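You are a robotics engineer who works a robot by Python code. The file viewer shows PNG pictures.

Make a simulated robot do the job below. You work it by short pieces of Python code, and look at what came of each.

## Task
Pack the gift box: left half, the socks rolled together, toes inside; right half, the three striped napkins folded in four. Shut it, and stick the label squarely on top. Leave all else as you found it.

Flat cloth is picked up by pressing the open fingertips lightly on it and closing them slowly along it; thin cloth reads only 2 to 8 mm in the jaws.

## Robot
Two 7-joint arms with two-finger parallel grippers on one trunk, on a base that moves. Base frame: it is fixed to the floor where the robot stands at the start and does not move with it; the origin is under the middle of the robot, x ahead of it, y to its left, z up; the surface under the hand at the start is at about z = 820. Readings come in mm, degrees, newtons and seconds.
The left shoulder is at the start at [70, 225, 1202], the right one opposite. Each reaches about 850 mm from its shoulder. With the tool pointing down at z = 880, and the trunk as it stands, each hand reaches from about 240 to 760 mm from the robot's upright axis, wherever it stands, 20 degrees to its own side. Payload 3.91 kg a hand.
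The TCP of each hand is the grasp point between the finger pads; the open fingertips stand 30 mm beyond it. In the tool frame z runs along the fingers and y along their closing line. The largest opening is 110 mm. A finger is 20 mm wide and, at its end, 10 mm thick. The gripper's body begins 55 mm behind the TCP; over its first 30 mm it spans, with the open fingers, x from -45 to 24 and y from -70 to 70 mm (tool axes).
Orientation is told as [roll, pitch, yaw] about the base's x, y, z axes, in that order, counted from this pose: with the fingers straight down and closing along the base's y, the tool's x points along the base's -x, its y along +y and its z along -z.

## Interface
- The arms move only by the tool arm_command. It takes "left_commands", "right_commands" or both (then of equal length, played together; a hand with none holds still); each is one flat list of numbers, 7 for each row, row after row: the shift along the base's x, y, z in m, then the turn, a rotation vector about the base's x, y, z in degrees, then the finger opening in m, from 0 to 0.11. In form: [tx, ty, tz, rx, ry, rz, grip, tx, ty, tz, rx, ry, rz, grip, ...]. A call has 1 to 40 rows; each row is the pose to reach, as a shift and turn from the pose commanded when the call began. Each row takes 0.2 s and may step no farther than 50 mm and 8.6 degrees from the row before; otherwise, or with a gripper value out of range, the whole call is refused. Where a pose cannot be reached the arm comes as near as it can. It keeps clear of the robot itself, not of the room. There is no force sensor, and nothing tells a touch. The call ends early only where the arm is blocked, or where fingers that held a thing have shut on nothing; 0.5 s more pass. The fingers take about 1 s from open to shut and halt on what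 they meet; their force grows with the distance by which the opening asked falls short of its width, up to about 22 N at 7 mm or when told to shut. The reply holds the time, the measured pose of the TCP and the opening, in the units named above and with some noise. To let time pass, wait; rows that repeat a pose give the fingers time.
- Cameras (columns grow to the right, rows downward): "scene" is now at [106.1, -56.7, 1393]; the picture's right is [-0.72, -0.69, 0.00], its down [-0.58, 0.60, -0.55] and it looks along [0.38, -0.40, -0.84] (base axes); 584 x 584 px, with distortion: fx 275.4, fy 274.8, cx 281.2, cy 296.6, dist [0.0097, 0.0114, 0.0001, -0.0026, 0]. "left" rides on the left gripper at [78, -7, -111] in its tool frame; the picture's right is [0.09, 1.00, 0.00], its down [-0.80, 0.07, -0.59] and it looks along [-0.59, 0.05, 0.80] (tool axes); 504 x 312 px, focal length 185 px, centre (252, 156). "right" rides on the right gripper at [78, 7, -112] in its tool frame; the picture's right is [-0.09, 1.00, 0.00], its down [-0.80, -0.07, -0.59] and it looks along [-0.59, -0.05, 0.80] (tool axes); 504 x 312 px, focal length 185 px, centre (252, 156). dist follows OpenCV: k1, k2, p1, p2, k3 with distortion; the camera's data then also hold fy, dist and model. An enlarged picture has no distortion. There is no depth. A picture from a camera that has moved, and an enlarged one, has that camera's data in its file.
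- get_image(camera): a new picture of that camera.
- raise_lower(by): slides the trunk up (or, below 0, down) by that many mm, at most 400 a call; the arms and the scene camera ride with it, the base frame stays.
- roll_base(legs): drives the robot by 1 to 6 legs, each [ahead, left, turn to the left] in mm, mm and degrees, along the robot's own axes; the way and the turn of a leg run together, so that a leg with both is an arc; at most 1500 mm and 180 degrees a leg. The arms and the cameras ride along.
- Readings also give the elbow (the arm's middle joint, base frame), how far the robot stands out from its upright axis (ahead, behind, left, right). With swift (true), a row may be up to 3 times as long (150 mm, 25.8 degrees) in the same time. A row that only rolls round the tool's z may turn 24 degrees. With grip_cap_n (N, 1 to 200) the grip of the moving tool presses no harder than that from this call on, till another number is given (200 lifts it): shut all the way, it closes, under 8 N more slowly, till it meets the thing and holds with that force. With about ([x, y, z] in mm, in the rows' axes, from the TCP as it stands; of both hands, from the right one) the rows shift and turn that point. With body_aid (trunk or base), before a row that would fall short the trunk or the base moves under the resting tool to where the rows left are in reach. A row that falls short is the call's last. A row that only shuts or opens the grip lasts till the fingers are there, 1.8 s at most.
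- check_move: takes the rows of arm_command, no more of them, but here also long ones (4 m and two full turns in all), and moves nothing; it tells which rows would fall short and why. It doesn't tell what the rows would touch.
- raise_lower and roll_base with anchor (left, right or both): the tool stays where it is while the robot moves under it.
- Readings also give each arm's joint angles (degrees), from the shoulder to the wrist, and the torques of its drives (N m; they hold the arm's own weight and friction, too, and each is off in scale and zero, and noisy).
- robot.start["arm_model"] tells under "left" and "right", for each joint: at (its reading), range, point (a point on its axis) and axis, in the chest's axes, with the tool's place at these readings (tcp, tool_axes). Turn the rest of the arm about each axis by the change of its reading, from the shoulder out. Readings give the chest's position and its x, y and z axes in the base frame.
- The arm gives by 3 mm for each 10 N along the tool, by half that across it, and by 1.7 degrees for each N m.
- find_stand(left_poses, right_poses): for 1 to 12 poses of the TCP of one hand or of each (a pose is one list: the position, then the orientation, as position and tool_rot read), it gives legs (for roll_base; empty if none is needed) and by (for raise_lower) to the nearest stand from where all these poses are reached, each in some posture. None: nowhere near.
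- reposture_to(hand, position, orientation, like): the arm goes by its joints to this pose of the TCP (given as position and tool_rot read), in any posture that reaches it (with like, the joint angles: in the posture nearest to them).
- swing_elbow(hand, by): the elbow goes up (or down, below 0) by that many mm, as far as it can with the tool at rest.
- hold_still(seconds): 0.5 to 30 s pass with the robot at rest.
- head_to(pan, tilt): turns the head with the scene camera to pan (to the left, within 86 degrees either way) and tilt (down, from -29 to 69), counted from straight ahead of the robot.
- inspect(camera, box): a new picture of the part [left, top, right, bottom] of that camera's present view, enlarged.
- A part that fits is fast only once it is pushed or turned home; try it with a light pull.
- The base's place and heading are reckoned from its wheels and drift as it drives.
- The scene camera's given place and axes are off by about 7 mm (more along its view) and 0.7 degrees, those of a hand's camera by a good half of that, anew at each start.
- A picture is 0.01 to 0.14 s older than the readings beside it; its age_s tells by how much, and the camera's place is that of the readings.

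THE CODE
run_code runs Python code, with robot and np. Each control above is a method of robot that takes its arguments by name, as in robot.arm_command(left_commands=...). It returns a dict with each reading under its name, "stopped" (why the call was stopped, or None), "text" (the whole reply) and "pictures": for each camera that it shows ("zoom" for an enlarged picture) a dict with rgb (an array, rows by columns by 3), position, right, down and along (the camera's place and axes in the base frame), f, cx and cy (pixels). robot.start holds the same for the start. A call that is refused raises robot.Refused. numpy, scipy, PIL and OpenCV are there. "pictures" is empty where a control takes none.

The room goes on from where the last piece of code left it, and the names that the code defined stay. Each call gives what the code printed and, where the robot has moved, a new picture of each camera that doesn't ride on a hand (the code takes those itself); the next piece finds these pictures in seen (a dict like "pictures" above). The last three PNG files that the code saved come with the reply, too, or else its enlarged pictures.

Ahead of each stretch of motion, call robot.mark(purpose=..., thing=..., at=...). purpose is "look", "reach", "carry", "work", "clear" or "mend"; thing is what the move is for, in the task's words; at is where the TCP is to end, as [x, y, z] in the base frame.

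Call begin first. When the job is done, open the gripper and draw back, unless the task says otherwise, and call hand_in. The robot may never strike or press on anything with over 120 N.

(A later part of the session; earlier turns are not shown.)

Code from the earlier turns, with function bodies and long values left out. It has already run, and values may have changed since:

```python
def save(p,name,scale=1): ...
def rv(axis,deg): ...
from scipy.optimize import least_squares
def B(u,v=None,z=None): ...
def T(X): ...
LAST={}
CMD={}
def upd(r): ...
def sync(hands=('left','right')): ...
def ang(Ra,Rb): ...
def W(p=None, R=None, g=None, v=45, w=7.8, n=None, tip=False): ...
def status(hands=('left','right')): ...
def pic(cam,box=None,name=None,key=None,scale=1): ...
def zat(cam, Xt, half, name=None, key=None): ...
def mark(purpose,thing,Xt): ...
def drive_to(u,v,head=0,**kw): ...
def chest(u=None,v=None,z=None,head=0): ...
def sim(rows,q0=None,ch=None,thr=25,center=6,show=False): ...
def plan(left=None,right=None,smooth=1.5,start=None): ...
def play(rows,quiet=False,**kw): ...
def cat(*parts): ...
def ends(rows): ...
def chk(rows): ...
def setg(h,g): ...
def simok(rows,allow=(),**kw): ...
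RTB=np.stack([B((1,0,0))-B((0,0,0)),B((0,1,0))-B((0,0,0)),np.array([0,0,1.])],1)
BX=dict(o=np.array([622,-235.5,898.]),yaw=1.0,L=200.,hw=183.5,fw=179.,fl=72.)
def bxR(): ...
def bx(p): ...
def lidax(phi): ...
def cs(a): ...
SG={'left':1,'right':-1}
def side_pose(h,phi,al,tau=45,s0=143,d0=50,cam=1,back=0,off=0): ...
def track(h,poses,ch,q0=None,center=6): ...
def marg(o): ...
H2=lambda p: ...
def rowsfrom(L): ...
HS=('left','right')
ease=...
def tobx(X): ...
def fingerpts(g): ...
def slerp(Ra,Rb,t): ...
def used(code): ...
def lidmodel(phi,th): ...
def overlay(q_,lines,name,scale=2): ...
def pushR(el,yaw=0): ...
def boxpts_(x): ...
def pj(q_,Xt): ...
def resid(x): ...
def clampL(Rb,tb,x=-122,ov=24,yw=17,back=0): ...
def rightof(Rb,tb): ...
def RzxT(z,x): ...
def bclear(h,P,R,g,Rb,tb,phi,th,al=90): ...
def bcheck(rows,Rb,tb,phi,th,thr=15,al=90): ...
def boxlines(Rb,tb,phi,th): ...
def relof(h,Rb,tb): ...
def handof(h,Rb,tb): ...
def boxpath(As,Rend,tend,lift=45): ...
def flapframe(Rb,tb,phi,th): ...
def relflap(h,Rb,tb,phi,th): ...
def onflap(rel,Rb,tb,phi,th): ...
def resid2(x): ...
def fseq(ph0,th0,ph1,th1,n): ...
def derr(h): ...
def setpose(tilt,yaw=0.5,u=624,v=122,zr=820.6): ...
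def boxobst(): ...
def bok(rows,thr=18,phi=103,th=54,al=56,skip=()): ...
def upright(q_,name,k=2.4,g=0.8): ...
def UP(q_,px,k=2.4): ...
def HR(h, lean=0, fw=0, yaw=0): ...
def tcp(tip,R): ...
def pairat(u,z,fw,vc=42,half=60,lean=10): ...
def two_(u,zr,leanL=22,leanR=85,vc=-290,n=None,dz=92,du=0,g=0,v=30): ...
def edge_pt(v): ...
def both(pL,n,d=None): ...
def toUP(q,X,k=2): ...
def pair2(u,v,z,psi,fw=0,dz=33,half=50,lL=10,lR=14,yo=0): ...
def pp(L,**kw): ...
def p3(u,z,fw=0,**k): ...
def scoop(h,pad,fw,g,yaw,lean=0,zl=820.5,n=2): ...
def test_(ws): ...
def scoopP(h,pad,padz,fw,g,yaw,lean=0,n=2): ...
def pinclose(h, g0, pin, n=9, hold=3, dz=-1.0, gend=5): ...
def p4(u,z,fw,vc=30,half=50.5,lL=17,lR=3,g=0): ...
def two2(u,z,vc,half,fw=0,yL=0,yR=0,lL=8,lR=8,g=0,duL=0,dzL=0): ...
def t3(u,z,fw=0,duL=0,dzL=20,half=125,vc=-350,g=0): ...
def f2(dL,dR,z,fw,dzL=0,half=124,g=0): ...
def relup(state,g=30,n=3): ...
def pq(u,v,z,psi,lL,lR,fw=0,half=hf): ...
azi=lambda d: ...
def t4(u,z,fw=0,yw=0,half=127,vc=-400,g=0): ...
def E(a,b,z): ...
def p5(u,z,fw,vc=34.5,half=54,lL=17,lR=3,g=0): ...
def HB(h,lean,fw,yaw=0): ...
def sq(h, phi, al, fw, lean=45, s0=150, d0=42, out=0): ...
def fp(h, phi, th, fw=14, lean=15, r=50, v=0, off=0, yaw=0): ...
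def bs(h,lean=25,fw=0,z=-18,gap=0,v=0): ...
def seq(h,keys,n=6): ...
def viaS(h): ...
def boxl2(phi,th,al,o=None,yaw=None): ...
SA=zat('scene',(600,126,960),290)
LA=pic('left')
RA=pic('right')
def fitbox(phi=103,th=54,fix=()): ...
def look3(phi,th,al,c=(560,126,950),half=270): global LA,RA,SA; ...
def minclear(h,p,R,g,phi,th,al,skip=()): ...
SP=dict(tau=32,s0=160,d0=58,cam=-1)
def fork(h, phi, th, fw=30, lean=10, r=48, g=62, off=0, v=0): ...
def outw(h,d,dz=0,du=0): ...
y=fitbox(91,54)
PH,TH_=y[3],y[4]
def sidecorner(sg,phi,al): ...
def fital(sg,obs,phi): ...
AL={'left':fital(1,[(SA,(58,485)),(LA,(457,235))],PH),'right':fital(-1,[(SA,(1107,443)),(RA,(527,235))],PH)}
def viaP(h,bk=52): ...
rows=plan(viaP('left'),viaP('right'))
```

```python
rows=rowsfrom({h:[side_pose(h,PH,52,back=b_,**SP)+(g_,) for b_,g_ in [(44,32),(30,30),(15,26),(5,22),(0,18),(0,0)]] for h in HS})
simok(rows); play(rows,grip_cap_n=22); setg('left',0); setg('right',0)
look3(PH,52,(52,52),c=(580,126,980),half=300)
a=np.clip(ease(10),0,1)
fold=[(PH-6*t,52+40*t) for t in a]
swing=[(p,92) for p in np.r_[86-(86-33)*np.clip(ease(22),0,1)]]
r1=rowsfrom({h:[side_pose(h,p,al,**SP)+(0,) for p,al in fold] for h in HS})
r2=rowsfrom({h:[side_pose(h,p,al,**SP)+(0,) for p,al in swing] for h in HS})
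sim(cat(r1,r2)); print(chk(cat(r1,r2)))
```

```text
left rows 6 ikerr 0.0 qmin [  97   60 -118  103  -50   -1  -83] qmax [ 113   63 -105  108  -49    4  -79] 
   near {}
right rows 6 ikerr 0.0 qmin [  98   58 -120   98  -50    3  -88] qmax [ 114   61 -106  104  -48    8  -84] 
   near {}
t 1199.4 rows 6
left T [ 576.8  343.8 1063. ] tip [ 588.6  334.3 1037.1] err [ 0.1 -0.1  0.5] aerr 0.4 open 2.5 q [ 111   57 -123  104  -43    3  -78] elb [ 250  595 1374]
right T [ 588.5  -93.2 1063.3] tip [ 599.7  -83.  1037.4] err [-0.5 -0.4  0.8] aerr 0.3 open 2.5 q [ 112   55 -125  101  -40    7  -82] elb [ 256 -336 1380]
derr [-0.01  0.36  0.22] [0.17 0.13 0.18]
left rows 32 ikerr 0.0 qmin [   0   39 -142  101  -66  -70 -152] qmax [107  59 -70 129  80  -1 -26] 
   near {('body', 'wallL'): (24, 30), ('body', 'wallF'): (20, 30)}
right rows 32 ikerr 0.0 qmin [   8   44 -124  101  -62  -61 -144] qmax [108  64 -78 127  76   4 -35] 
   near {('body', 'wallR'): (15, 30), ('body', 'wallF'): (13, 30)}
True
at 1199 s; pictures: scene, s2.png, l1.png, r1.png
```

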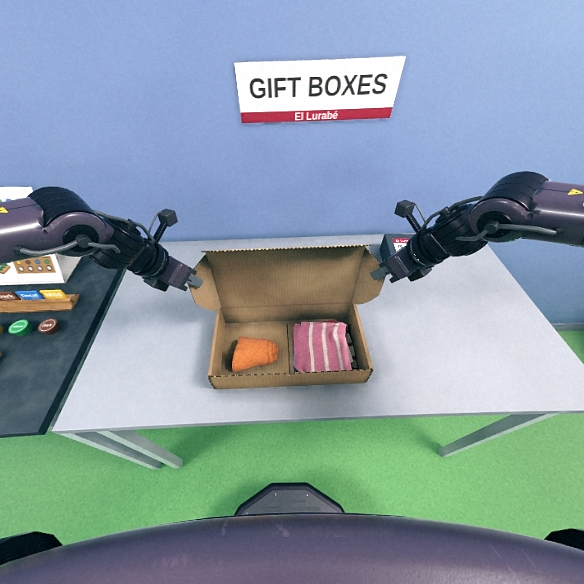

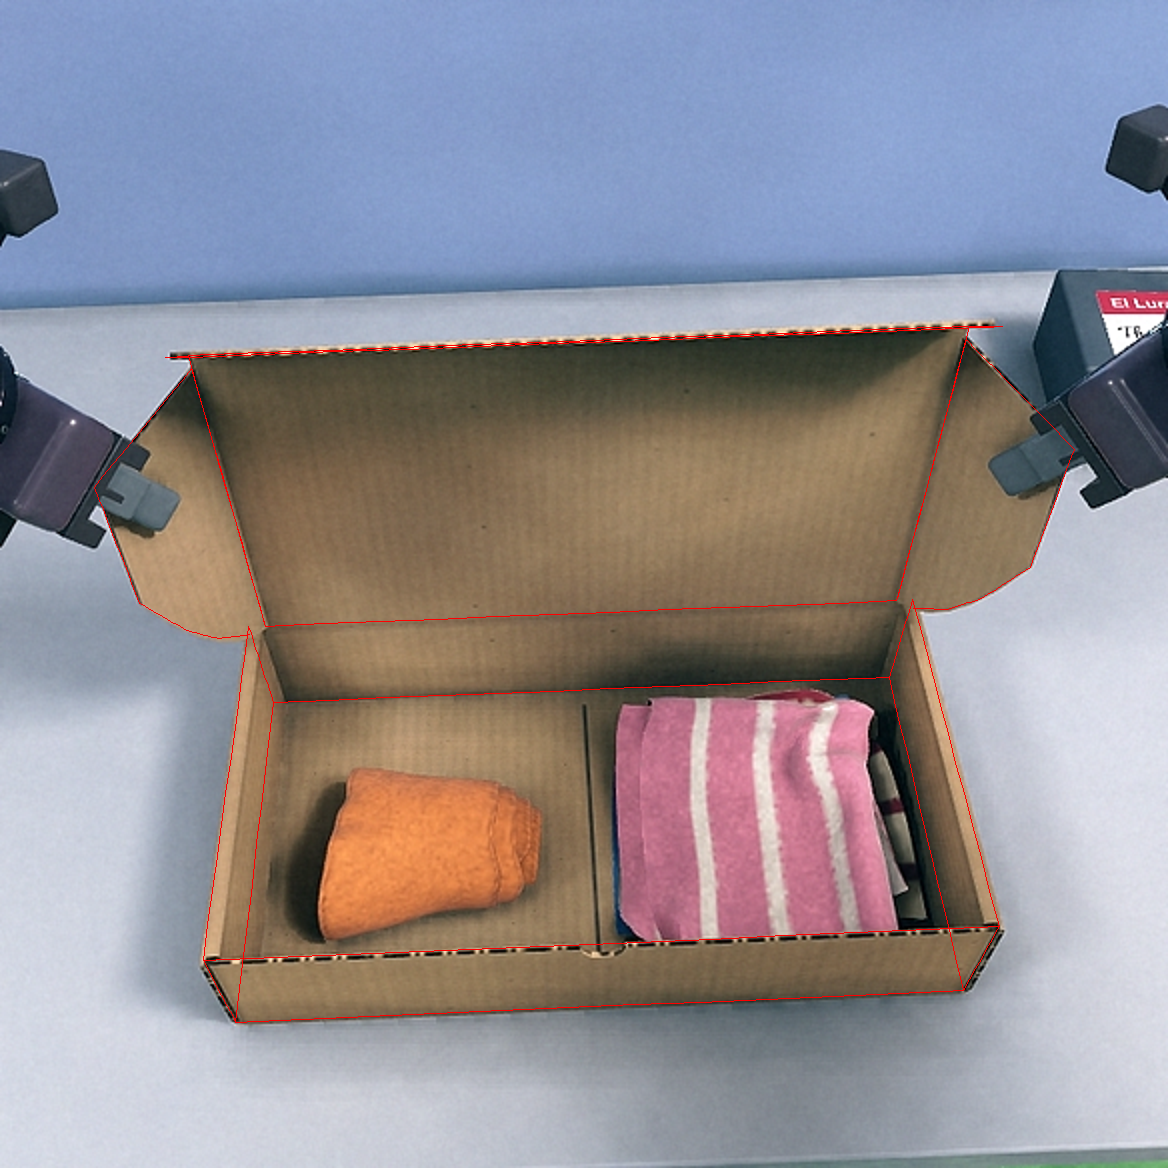

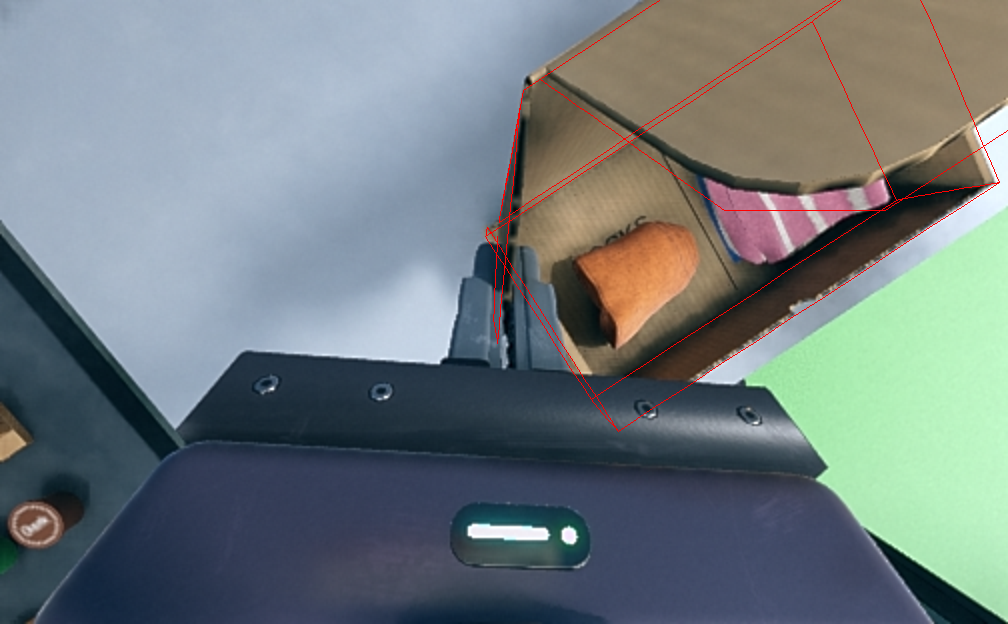

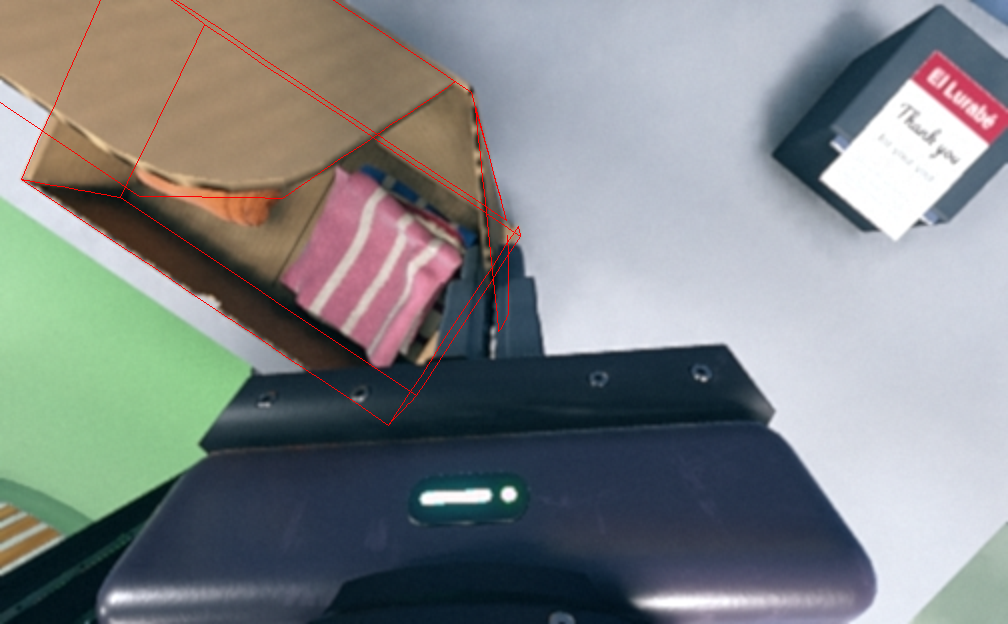

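```python
mark('work','gift box lid: fold side flaps in',side_pose('right',76,92,**SP)[0])
play(cat(r1,{h:r2[h][:6] for h in HS}))
print(swing[5])
look3(swing[5][0],52,(92,92),c=(560,126,960),half=280)
```

```text
t 1203.0 rows 16
left T [ 517.9  304.1 1040.4] tip [ 540.   305.3 1020.2] err [-0.5 -0.4  1.2] aerr 0.4 open 2.5 q [ 105   48 -125  125  -48  -51  -22] elb [ 290  563 1365]
right T [ 528.5  -57.  1040.4] tip [ 550.7  -56.8 1020.2] err [-0.2 -0.2  1.2] aerr 0.4 open 2.5 q [ 105   52 -126  124  -39  -48  -35] elb [ 273 -327 1359]
(np.float64(74.19963199750231), 92)
derr [ 0.26  0.21 -0.22] [-0.07  0.09  0.34]
at 1203 s; pictures: scene, s2.png, l1.png, r1.png
```

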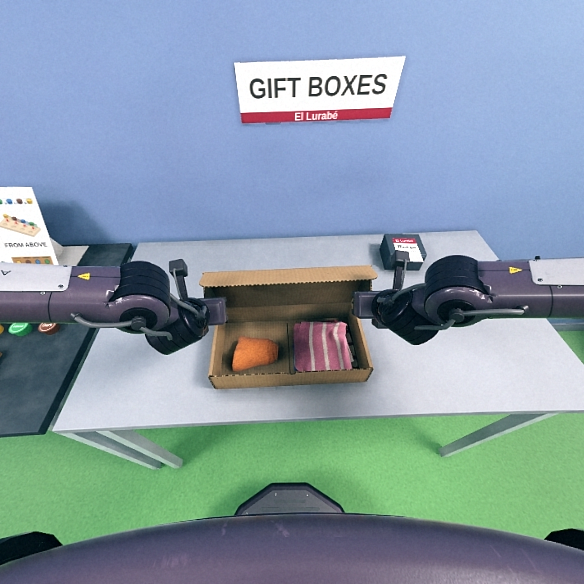

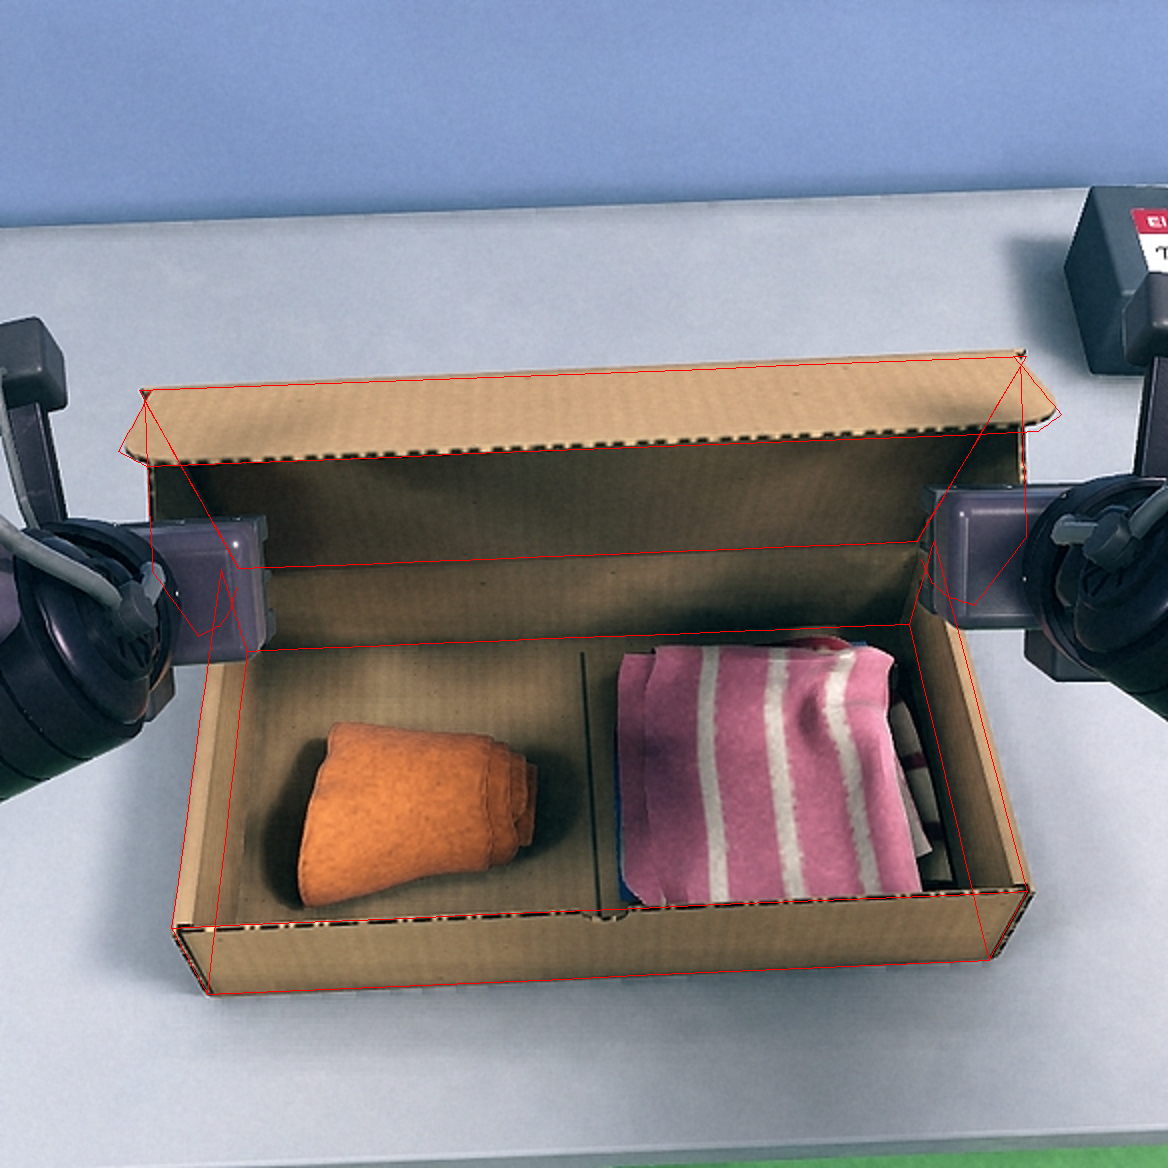

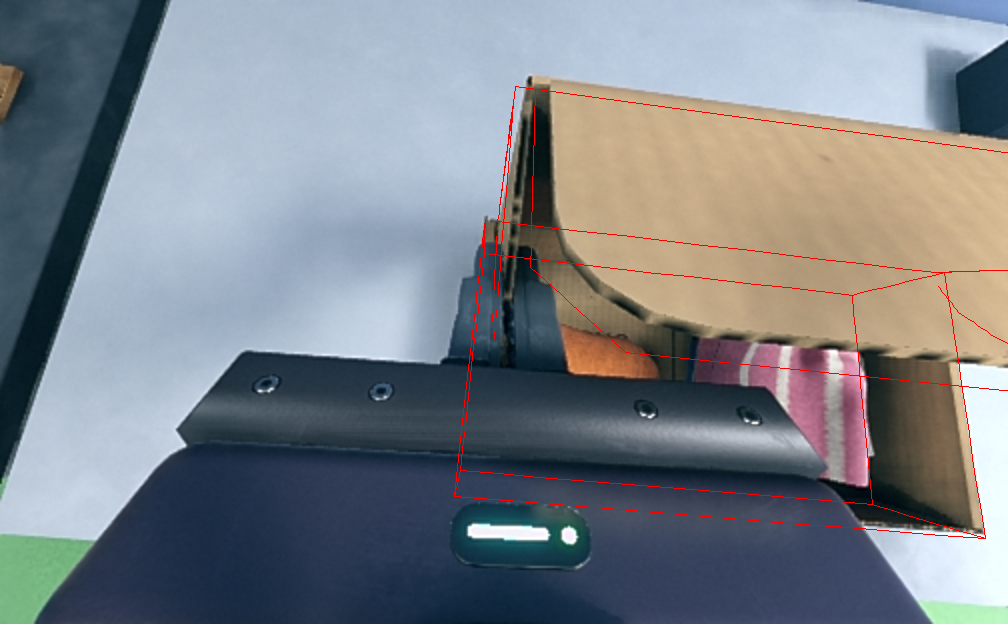

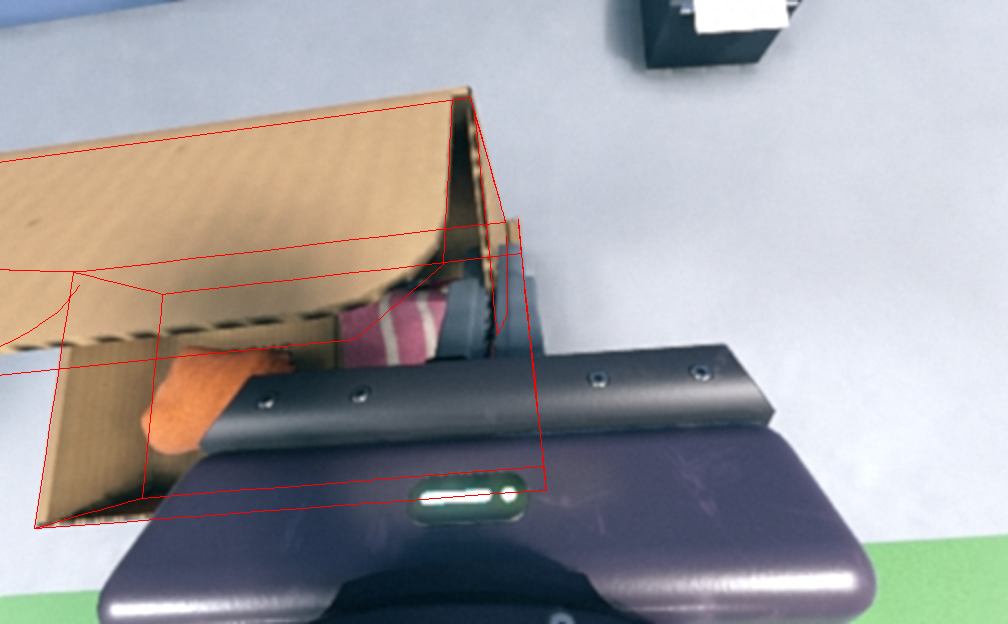

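```python
mark('work','gift box lid: swing down, side flaps inside the walls',side_pose('right',33,92,**SP)[0])
rr={h:r2[h][6:14] for h in HS}; print(chk(rr)); play(rr)
print(swing[13])
look3(swing[13][0],52,(92,92),c=(540,126,940),half=270)
```

```text
True
t 1208.4 rows 8
left T [470.2 302.2 988.2] tip [498.6 303.6 978.7] err [-0.9 -0.9  0.9] aerr 0.2 open 2.5 q [  41   50 -109  119   82  -46 -148] elb [ 214  568 1159]
right T [480.5 -58.  988.3] tip [508.9 -57.6 978.8] err [-0.9  0.1  1. ] aerr 0.2 open 2.5 q [  65   48 -136  118   82  -52 -133] elb [ 266 -312 1219]
(np.float64(50.382114714088644), 92)
derr [ 0.16  0.08 -0.06] [0.06 0.05 0.23]
at 1209 s; pictures: scene, s2.png, l1.png, r1.png
```

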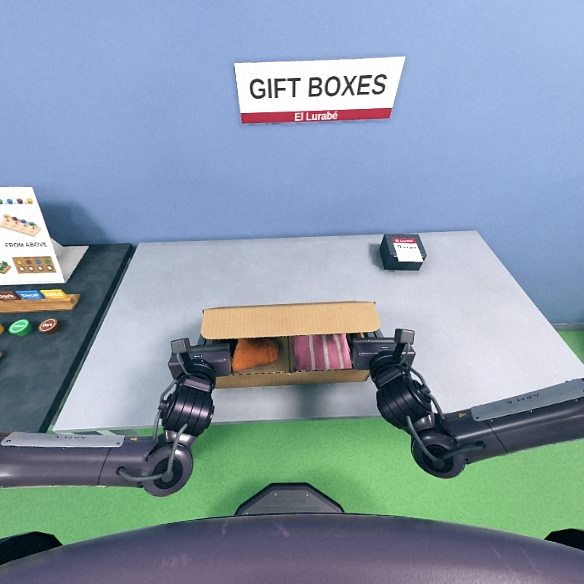

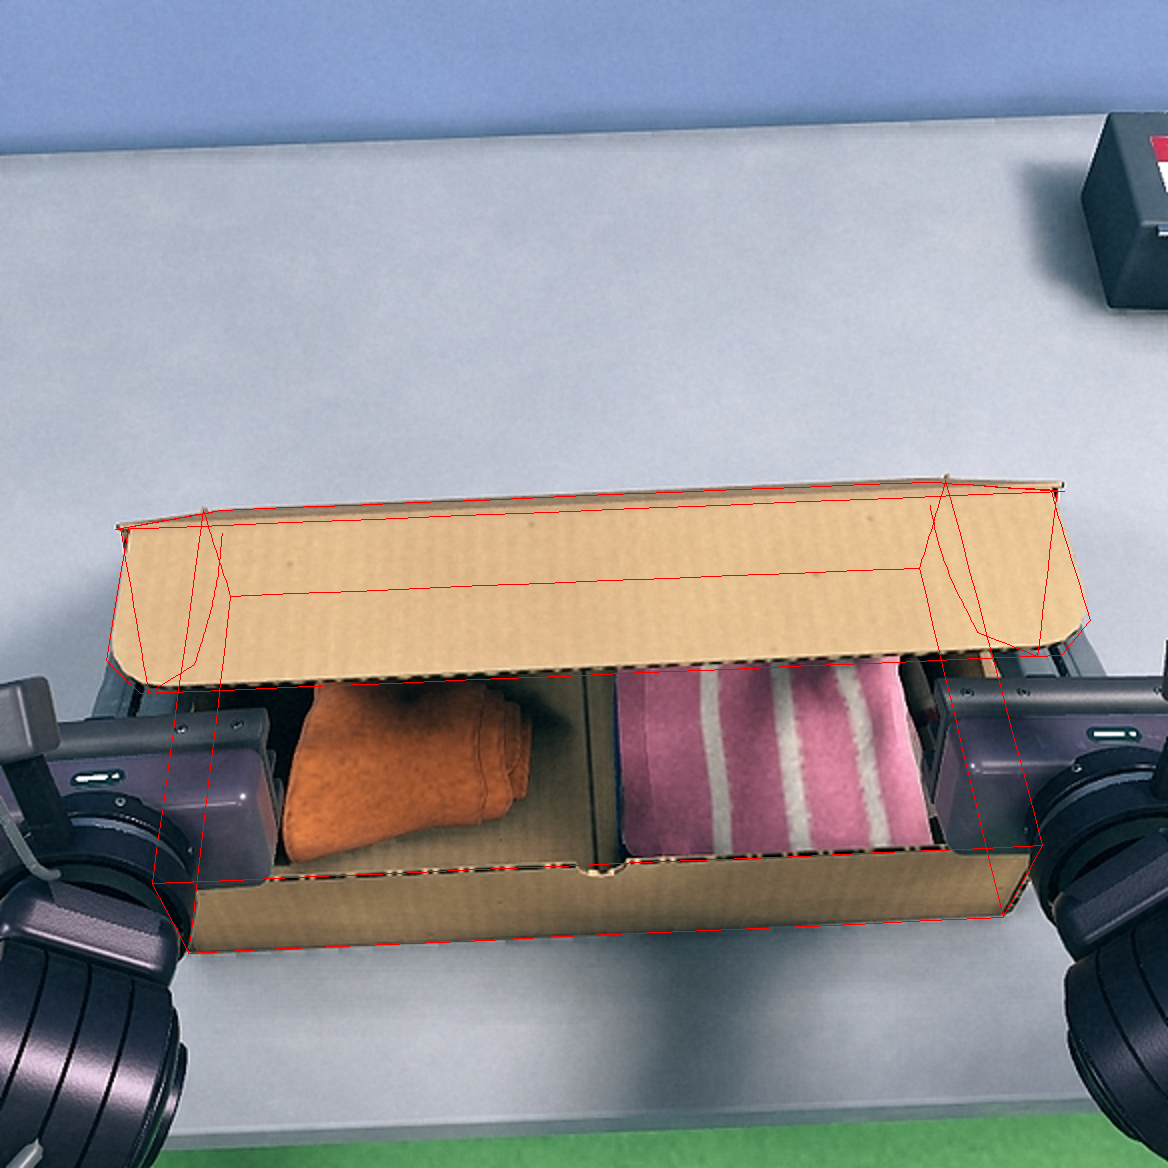

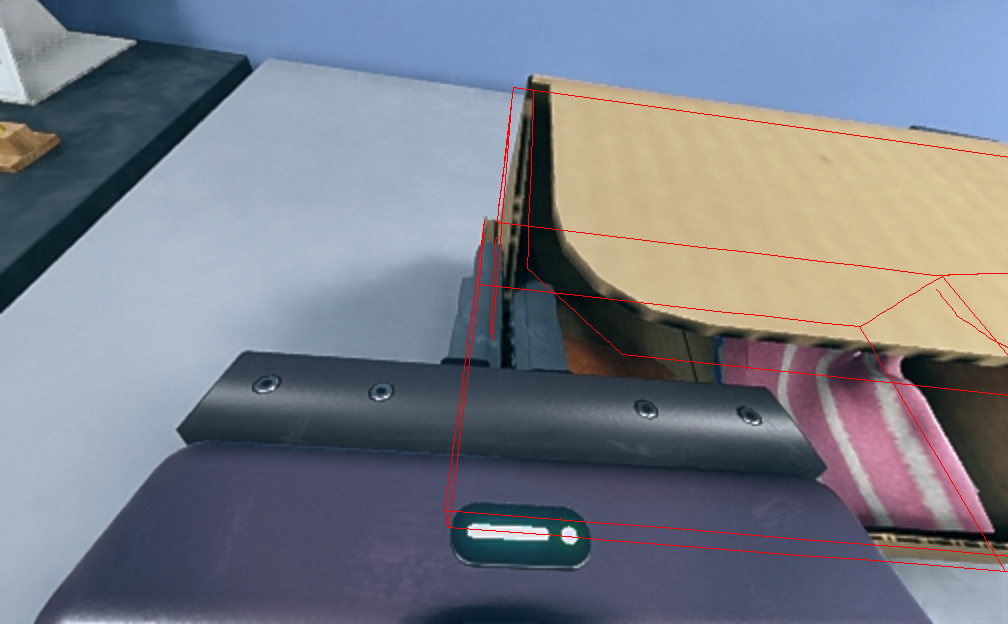

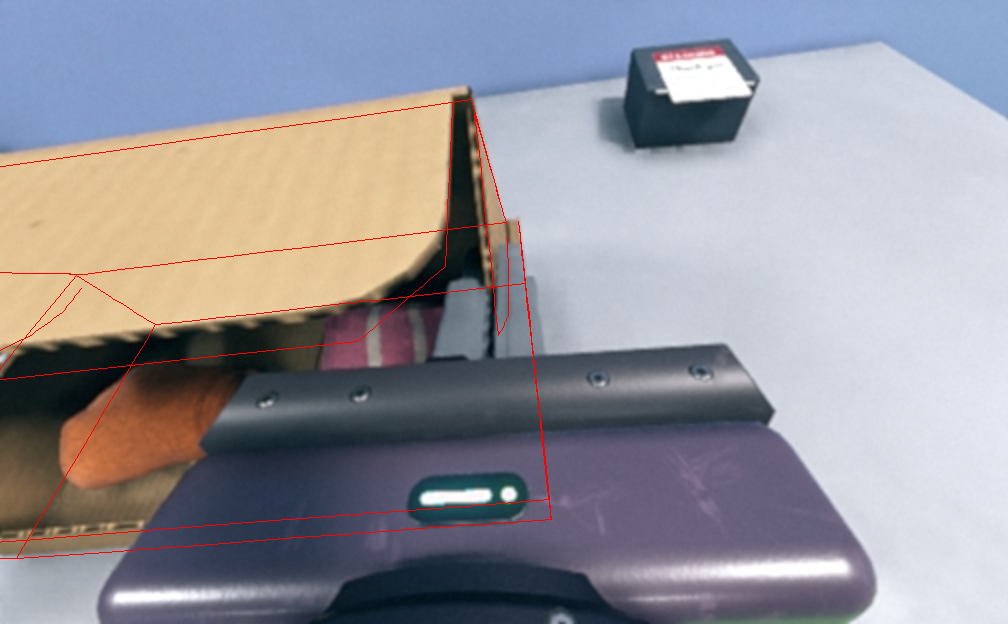

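```python
rr={h:r2[h][14:] for h in HS}; print(chk(rr)); play(rr)
look3(33,50,(92,92),c=(520,126,920),half=270)
```

```text
True
t 1210.8 rows 8
left T [451.2 302.1 940.7] tip [481.2 303.4 940.2] err [-0.9 -0.5  1.2] aerr 0.5 open 2.5 q [  15   41  -90  100   84  -15 -147] elb [ 144  533 1090]
right T [460.9 -58.7 940.3] tip [490.8 -58.3 939.7] err [-1.4 -0.   0.8] aerr 0.2 open 2.5 q [  24   44 -100   99   84  -18 -140] elb [ 170 -294 1111]
derr [ 0.46  0.05 -0.18] [-0.01  0.09  0.18]
at 1211 s; pictures: scene, s2.png, l1.png, r1.png
```

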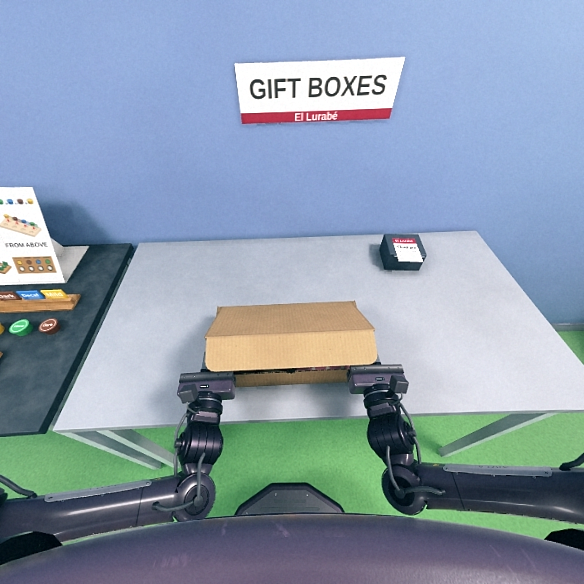

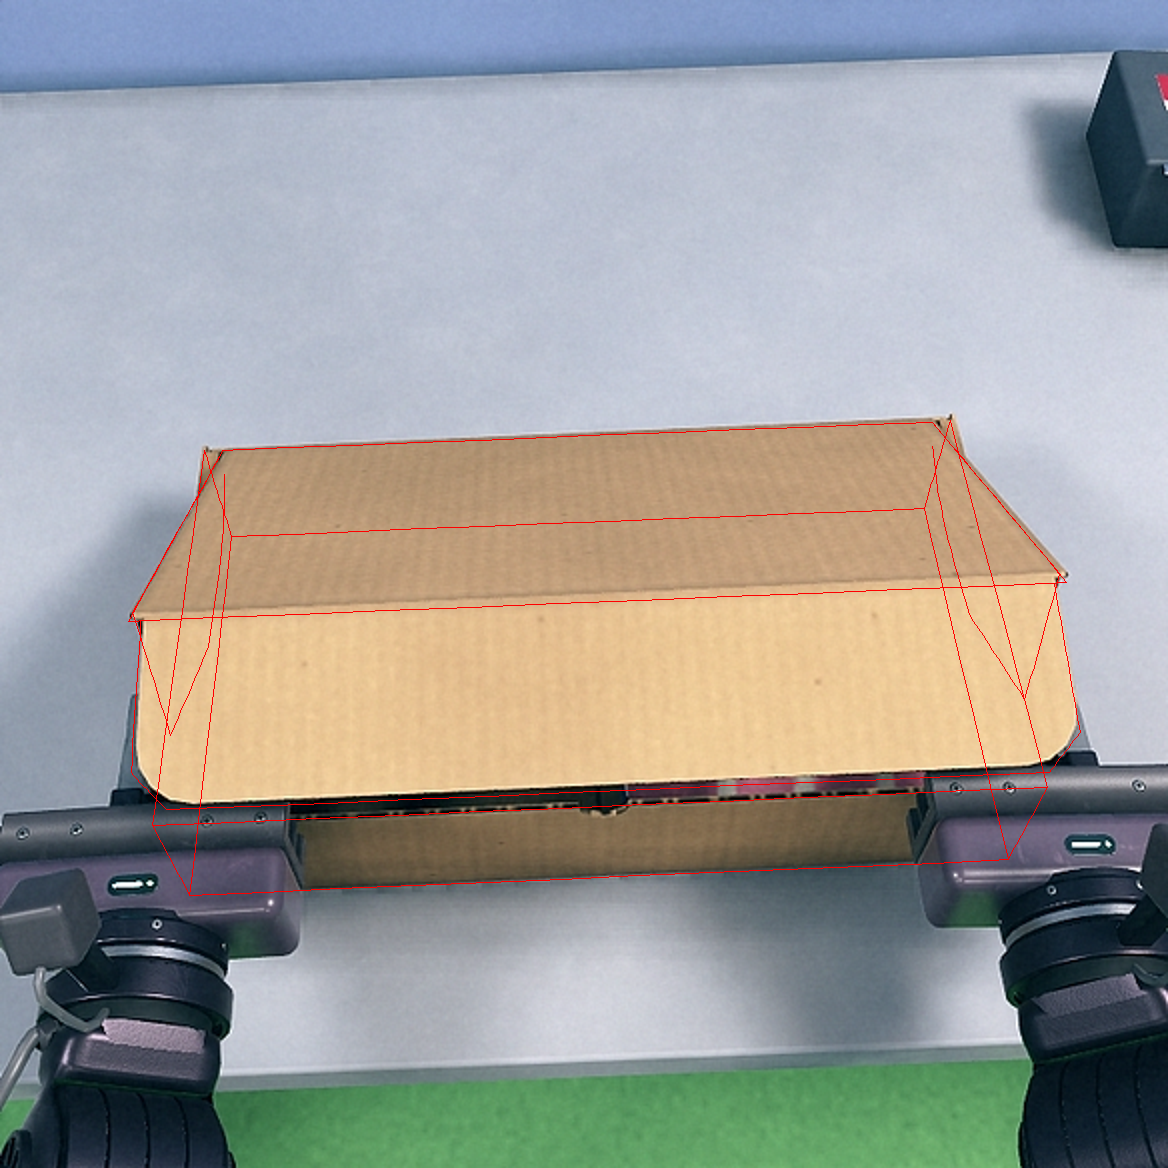

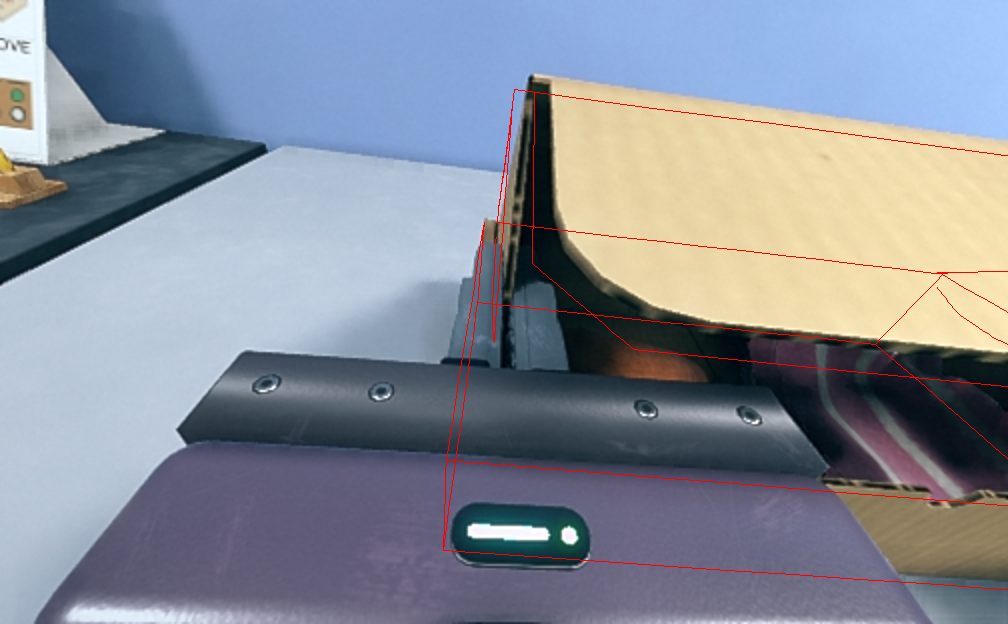

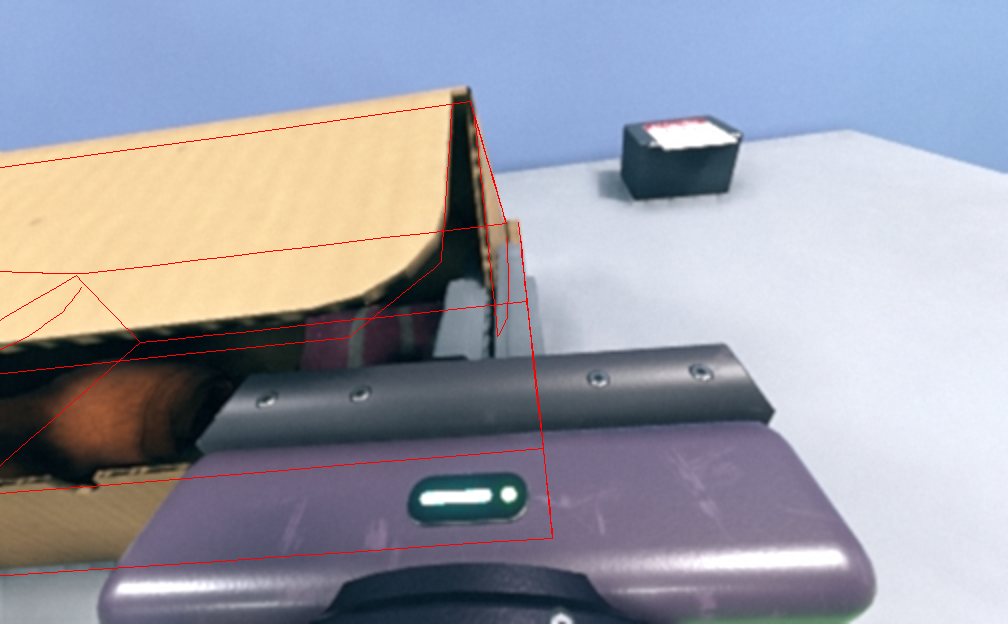

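```python
def unswing(h,tail):
    pb,Rb_=side_pose(h,33,92,back=54,**SP); o=np.array([0,SG[h],0.]); y0=-90*SG[h]
    Rv=lambda fw,yw,ln=0: RTB@rv((0,1,0),-fw)@RTB.T@HB(h,ln,0,yw)
    return [W(*side_pose(h,33,92,back=22,**SP),18,n=2),W(pb,Rb_,18,n=2),W(pb+o*55+[2,0,6],Rv(84,y0*0.97),18,n=2),W(pb+o*92+[22,0,45],Rv(62,y0*0.8),24,n=5),W(pb+o*85+[32,0,105],Rv(38,y0*0.45,5),36,n=6)]+tail
print(ang(RTB@rv((0,1,0),-90)@RTB.T@HB('right',0,0,90),CMD['right'][1]))
FK=dict(fw=30,lean=10,r=47,g=62)
pk,Rk=fork('right',33,51,off=14,**FK)
tail=[W(pk+[-4,-135,52],slerp(RTB@rv((0,1,0),-30)@RTB.T@HB('right',10,0,18),Rk,0.3),52,n=5),W(pk+[-2,-20,26],Rk,62,n=4),W(pk,Rk,62,n=2)]
r0=rowsfrom({'right':[(T(CMD['right'][0]),CMD['right'][1],18)]})
r1=plan(None,unswing('right',tail),start=ends(r0),smooth=1.0)
rows=cat(r0,r1)
o=sim(rows,show=False); print(chk(rows))
print([min((round(v),k[0][0]+':'+k[1]) for k,v in bclear('right',P,R,g,bxR(),BX['o'],33,51,88).items()) for P,R,g in rows['right']])
o=track('right',[(T(P),R) for P,R,g in rows['right']],chest()); print(*marg(o)); print([x[0].round().astype(int).tolist() for x in o[::3]])
```

```text
3.490394938645749
right rows 30 ikerr 0.0 qmin [ -10   24 -108   99  -81  -47 -148] qmax [102  90 -30 139  79  -3  95] 
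   near {('body', 'wallR'): (15, 0), ('body', 'wallF'): (13, 0)}
True
[(2, 'f:sideR'), (2, 'f:sideR'), (2, 'f:sideR'), (2, 'f:sideR'), (5, 'f:sideR'), (11, 'f:sideR'), (20, 'f:sideR'), (29, 'b:front'), (27, 'b:front'), (26, 'b:front'), (28, 'b:front'), (31, 'b:front'), (31, 'b:front'), (38, 'b:front'), (52, 'b:front'), (58, 'f:lid'), (56, 'f:lid'), (57, 'f:lid'), (50, 'f:lid'), (42, 'f:lid'), (44, 'f:front'), (48, 'f:front'), (60, 'f:front'), (63, 'f:front'), (56, 'f:front'), (49, 'f:front'), (42, 'f:front'), (32, 'f:front'), (20, 'f:front'), (13, 'f:front')]
[52 46 37  5  5 68 22] 0.0 22.0
[[13, 44, -84, 100, 76, -12, -143], [-3, 43, -69, 104, 70, -3, -148], [-13, 51, -60, 111, 66, -3, -147], [-14, 64, -55, 123, 58, -21, -135], [-9, 80, -50, 132, 39, -39, -104], [4, 90, -37, 137, -16, -46, -43], [20, 78, -27, 135, -64, -34, -2], [72, 67, -70, 139, -79, -26, 41], [101, 49, -99, 137, -72, -23, 74], [106, 27, -108, 130, -67, -27, 96]]
at 1211 s; pictures: scene
```

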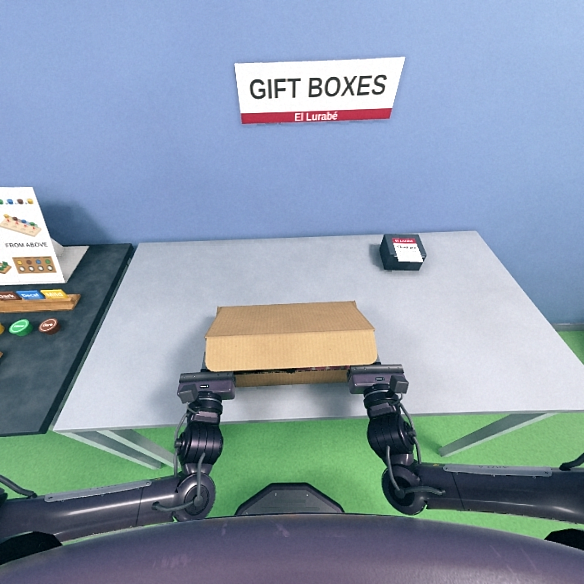

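```python
mark('reach','gift box lid: front flap',pk)
play(r0); play({'right':r1['right'][:11]})
RA=pic('right'); overlay(RA,boxl2(33,51,(92,87)),'r1.png')
q=zat('right',bx((-100,-186,10)),70,'r2.png'); save(q,'r2.png',2)
SA=zat('scene',(520,126,920),270); overlay(SA,boxl2(33,51,(92,87)),'s2.png')
```

```text
t 1211.7 rows 1
right T [460.7 -59.  940.4] tip [490.6 -58.5 939.8] err [-1.6 -0.4  0.9] aerr 0.4 open 18.6 q [  24   44 -100   99   84  -18 -140] elb [ 170 -294 1111]
t 1214.4 rows 11
right T [ 427.4 -148.2  982.5] tip [ 454.4 -148.2  969.5] err [-0.9 -0.7  0.9] aerr 0.3 open 23.6 q [   4   78  -70  130   51  -34 -116] elb [  93 -388 1239]
at 1214 s; pictures: scene, r1.png, r2.png, s2.png
```

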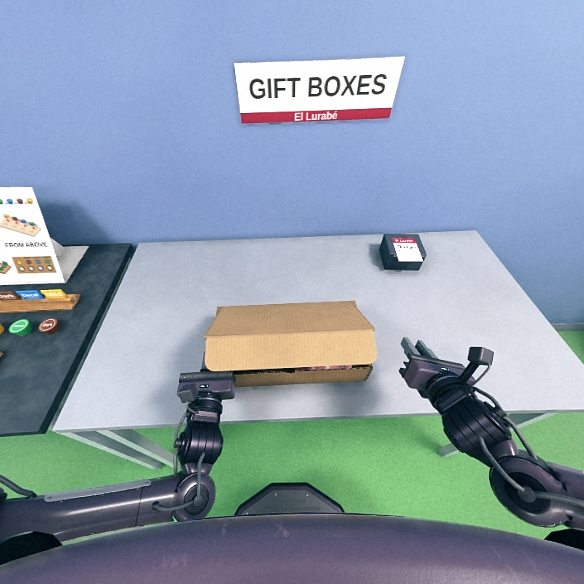

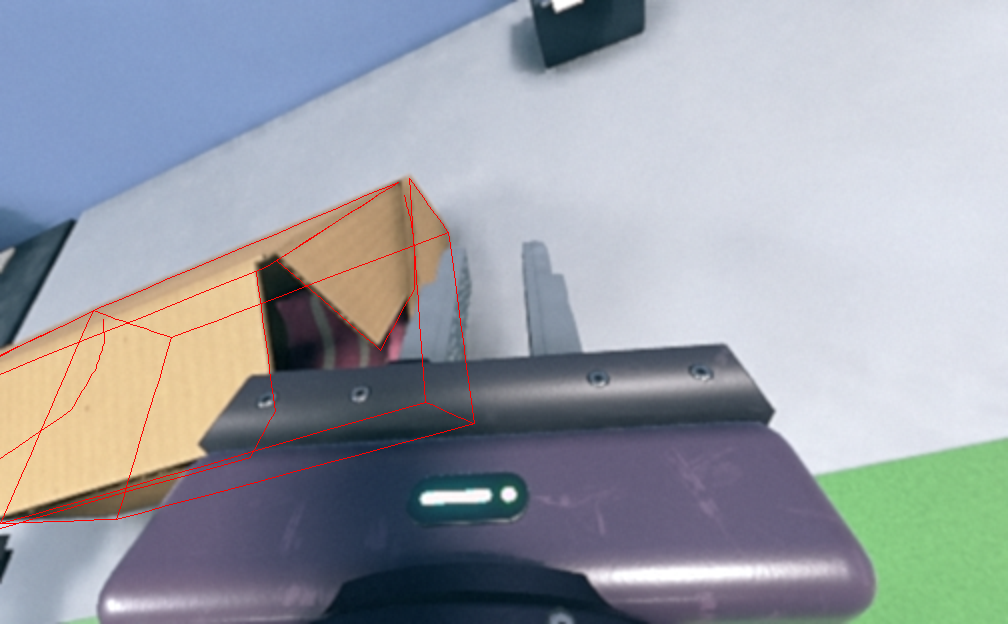

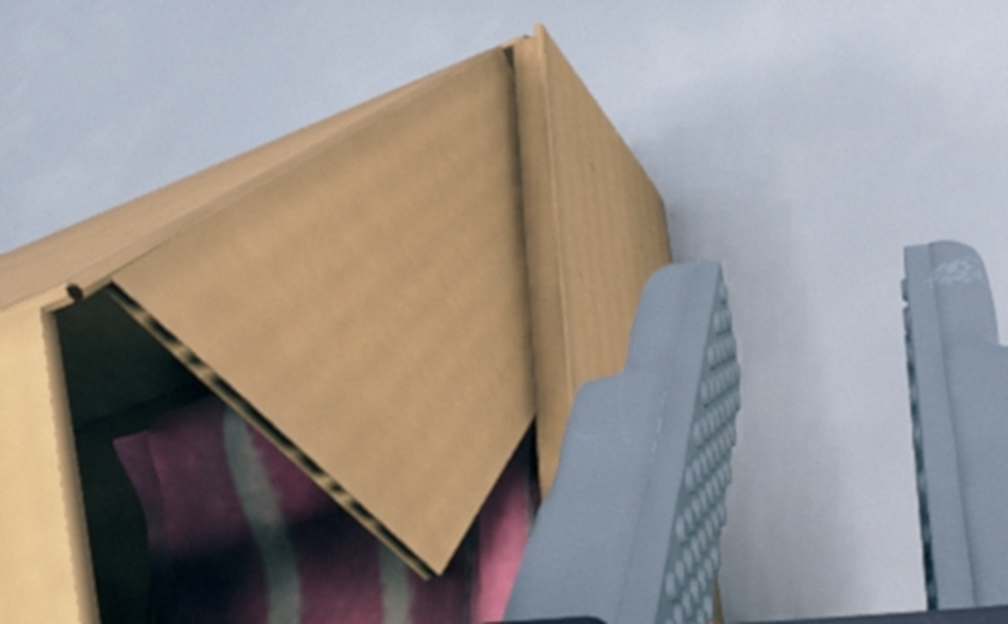

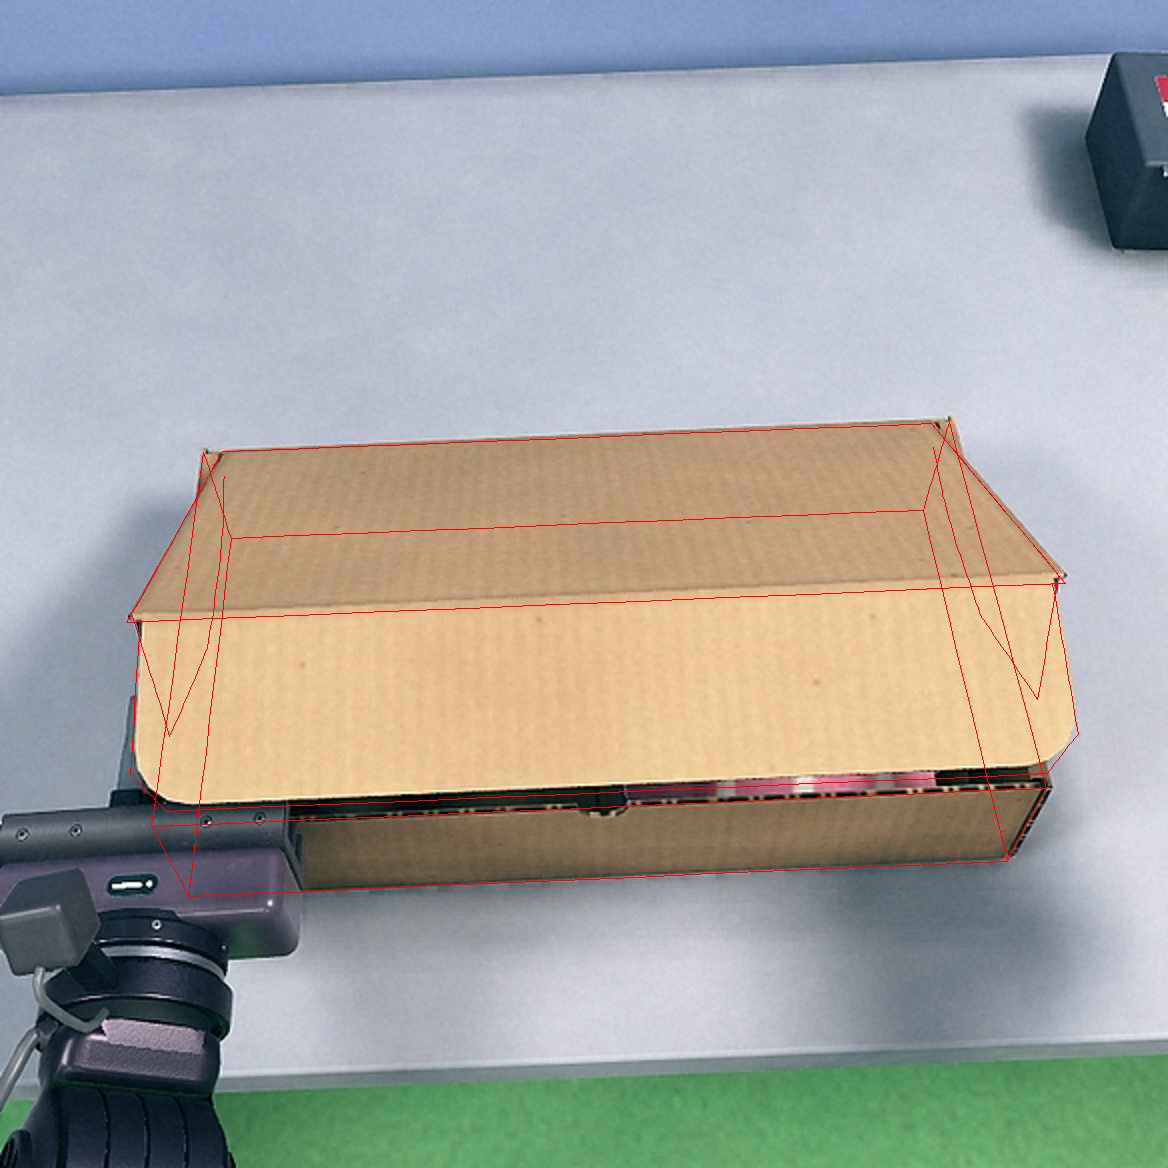

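```python
rr={'right':r1['right'][11:]}; print(chk(rr)); play(rr)
RA=pic('right'); overlay(RA,boxl2(33,51,(92,87)),'r1.png')
SA=zat('scene',(520,126,920),270); overlay(SA,boxl2(33,51,(92,87)),'s2.png')
LA=pic('left'); overlay(LA,boxl2(33,51,(92,87)),'l1.png')
```

```text
True
t 1218.9 rows 18
right T [ 416.5  115.2 1054.9] tip [ 431.1  120.9 1029.3] err [-1.5 -0.5  1.5] aerr 0.2 open 62.6 q [ 100   24 -105  127  -70  -31   96] elb [ 359 -202 1363]
at 1219 s; pictures: scene, r1.png, s2.png, l1.png
```

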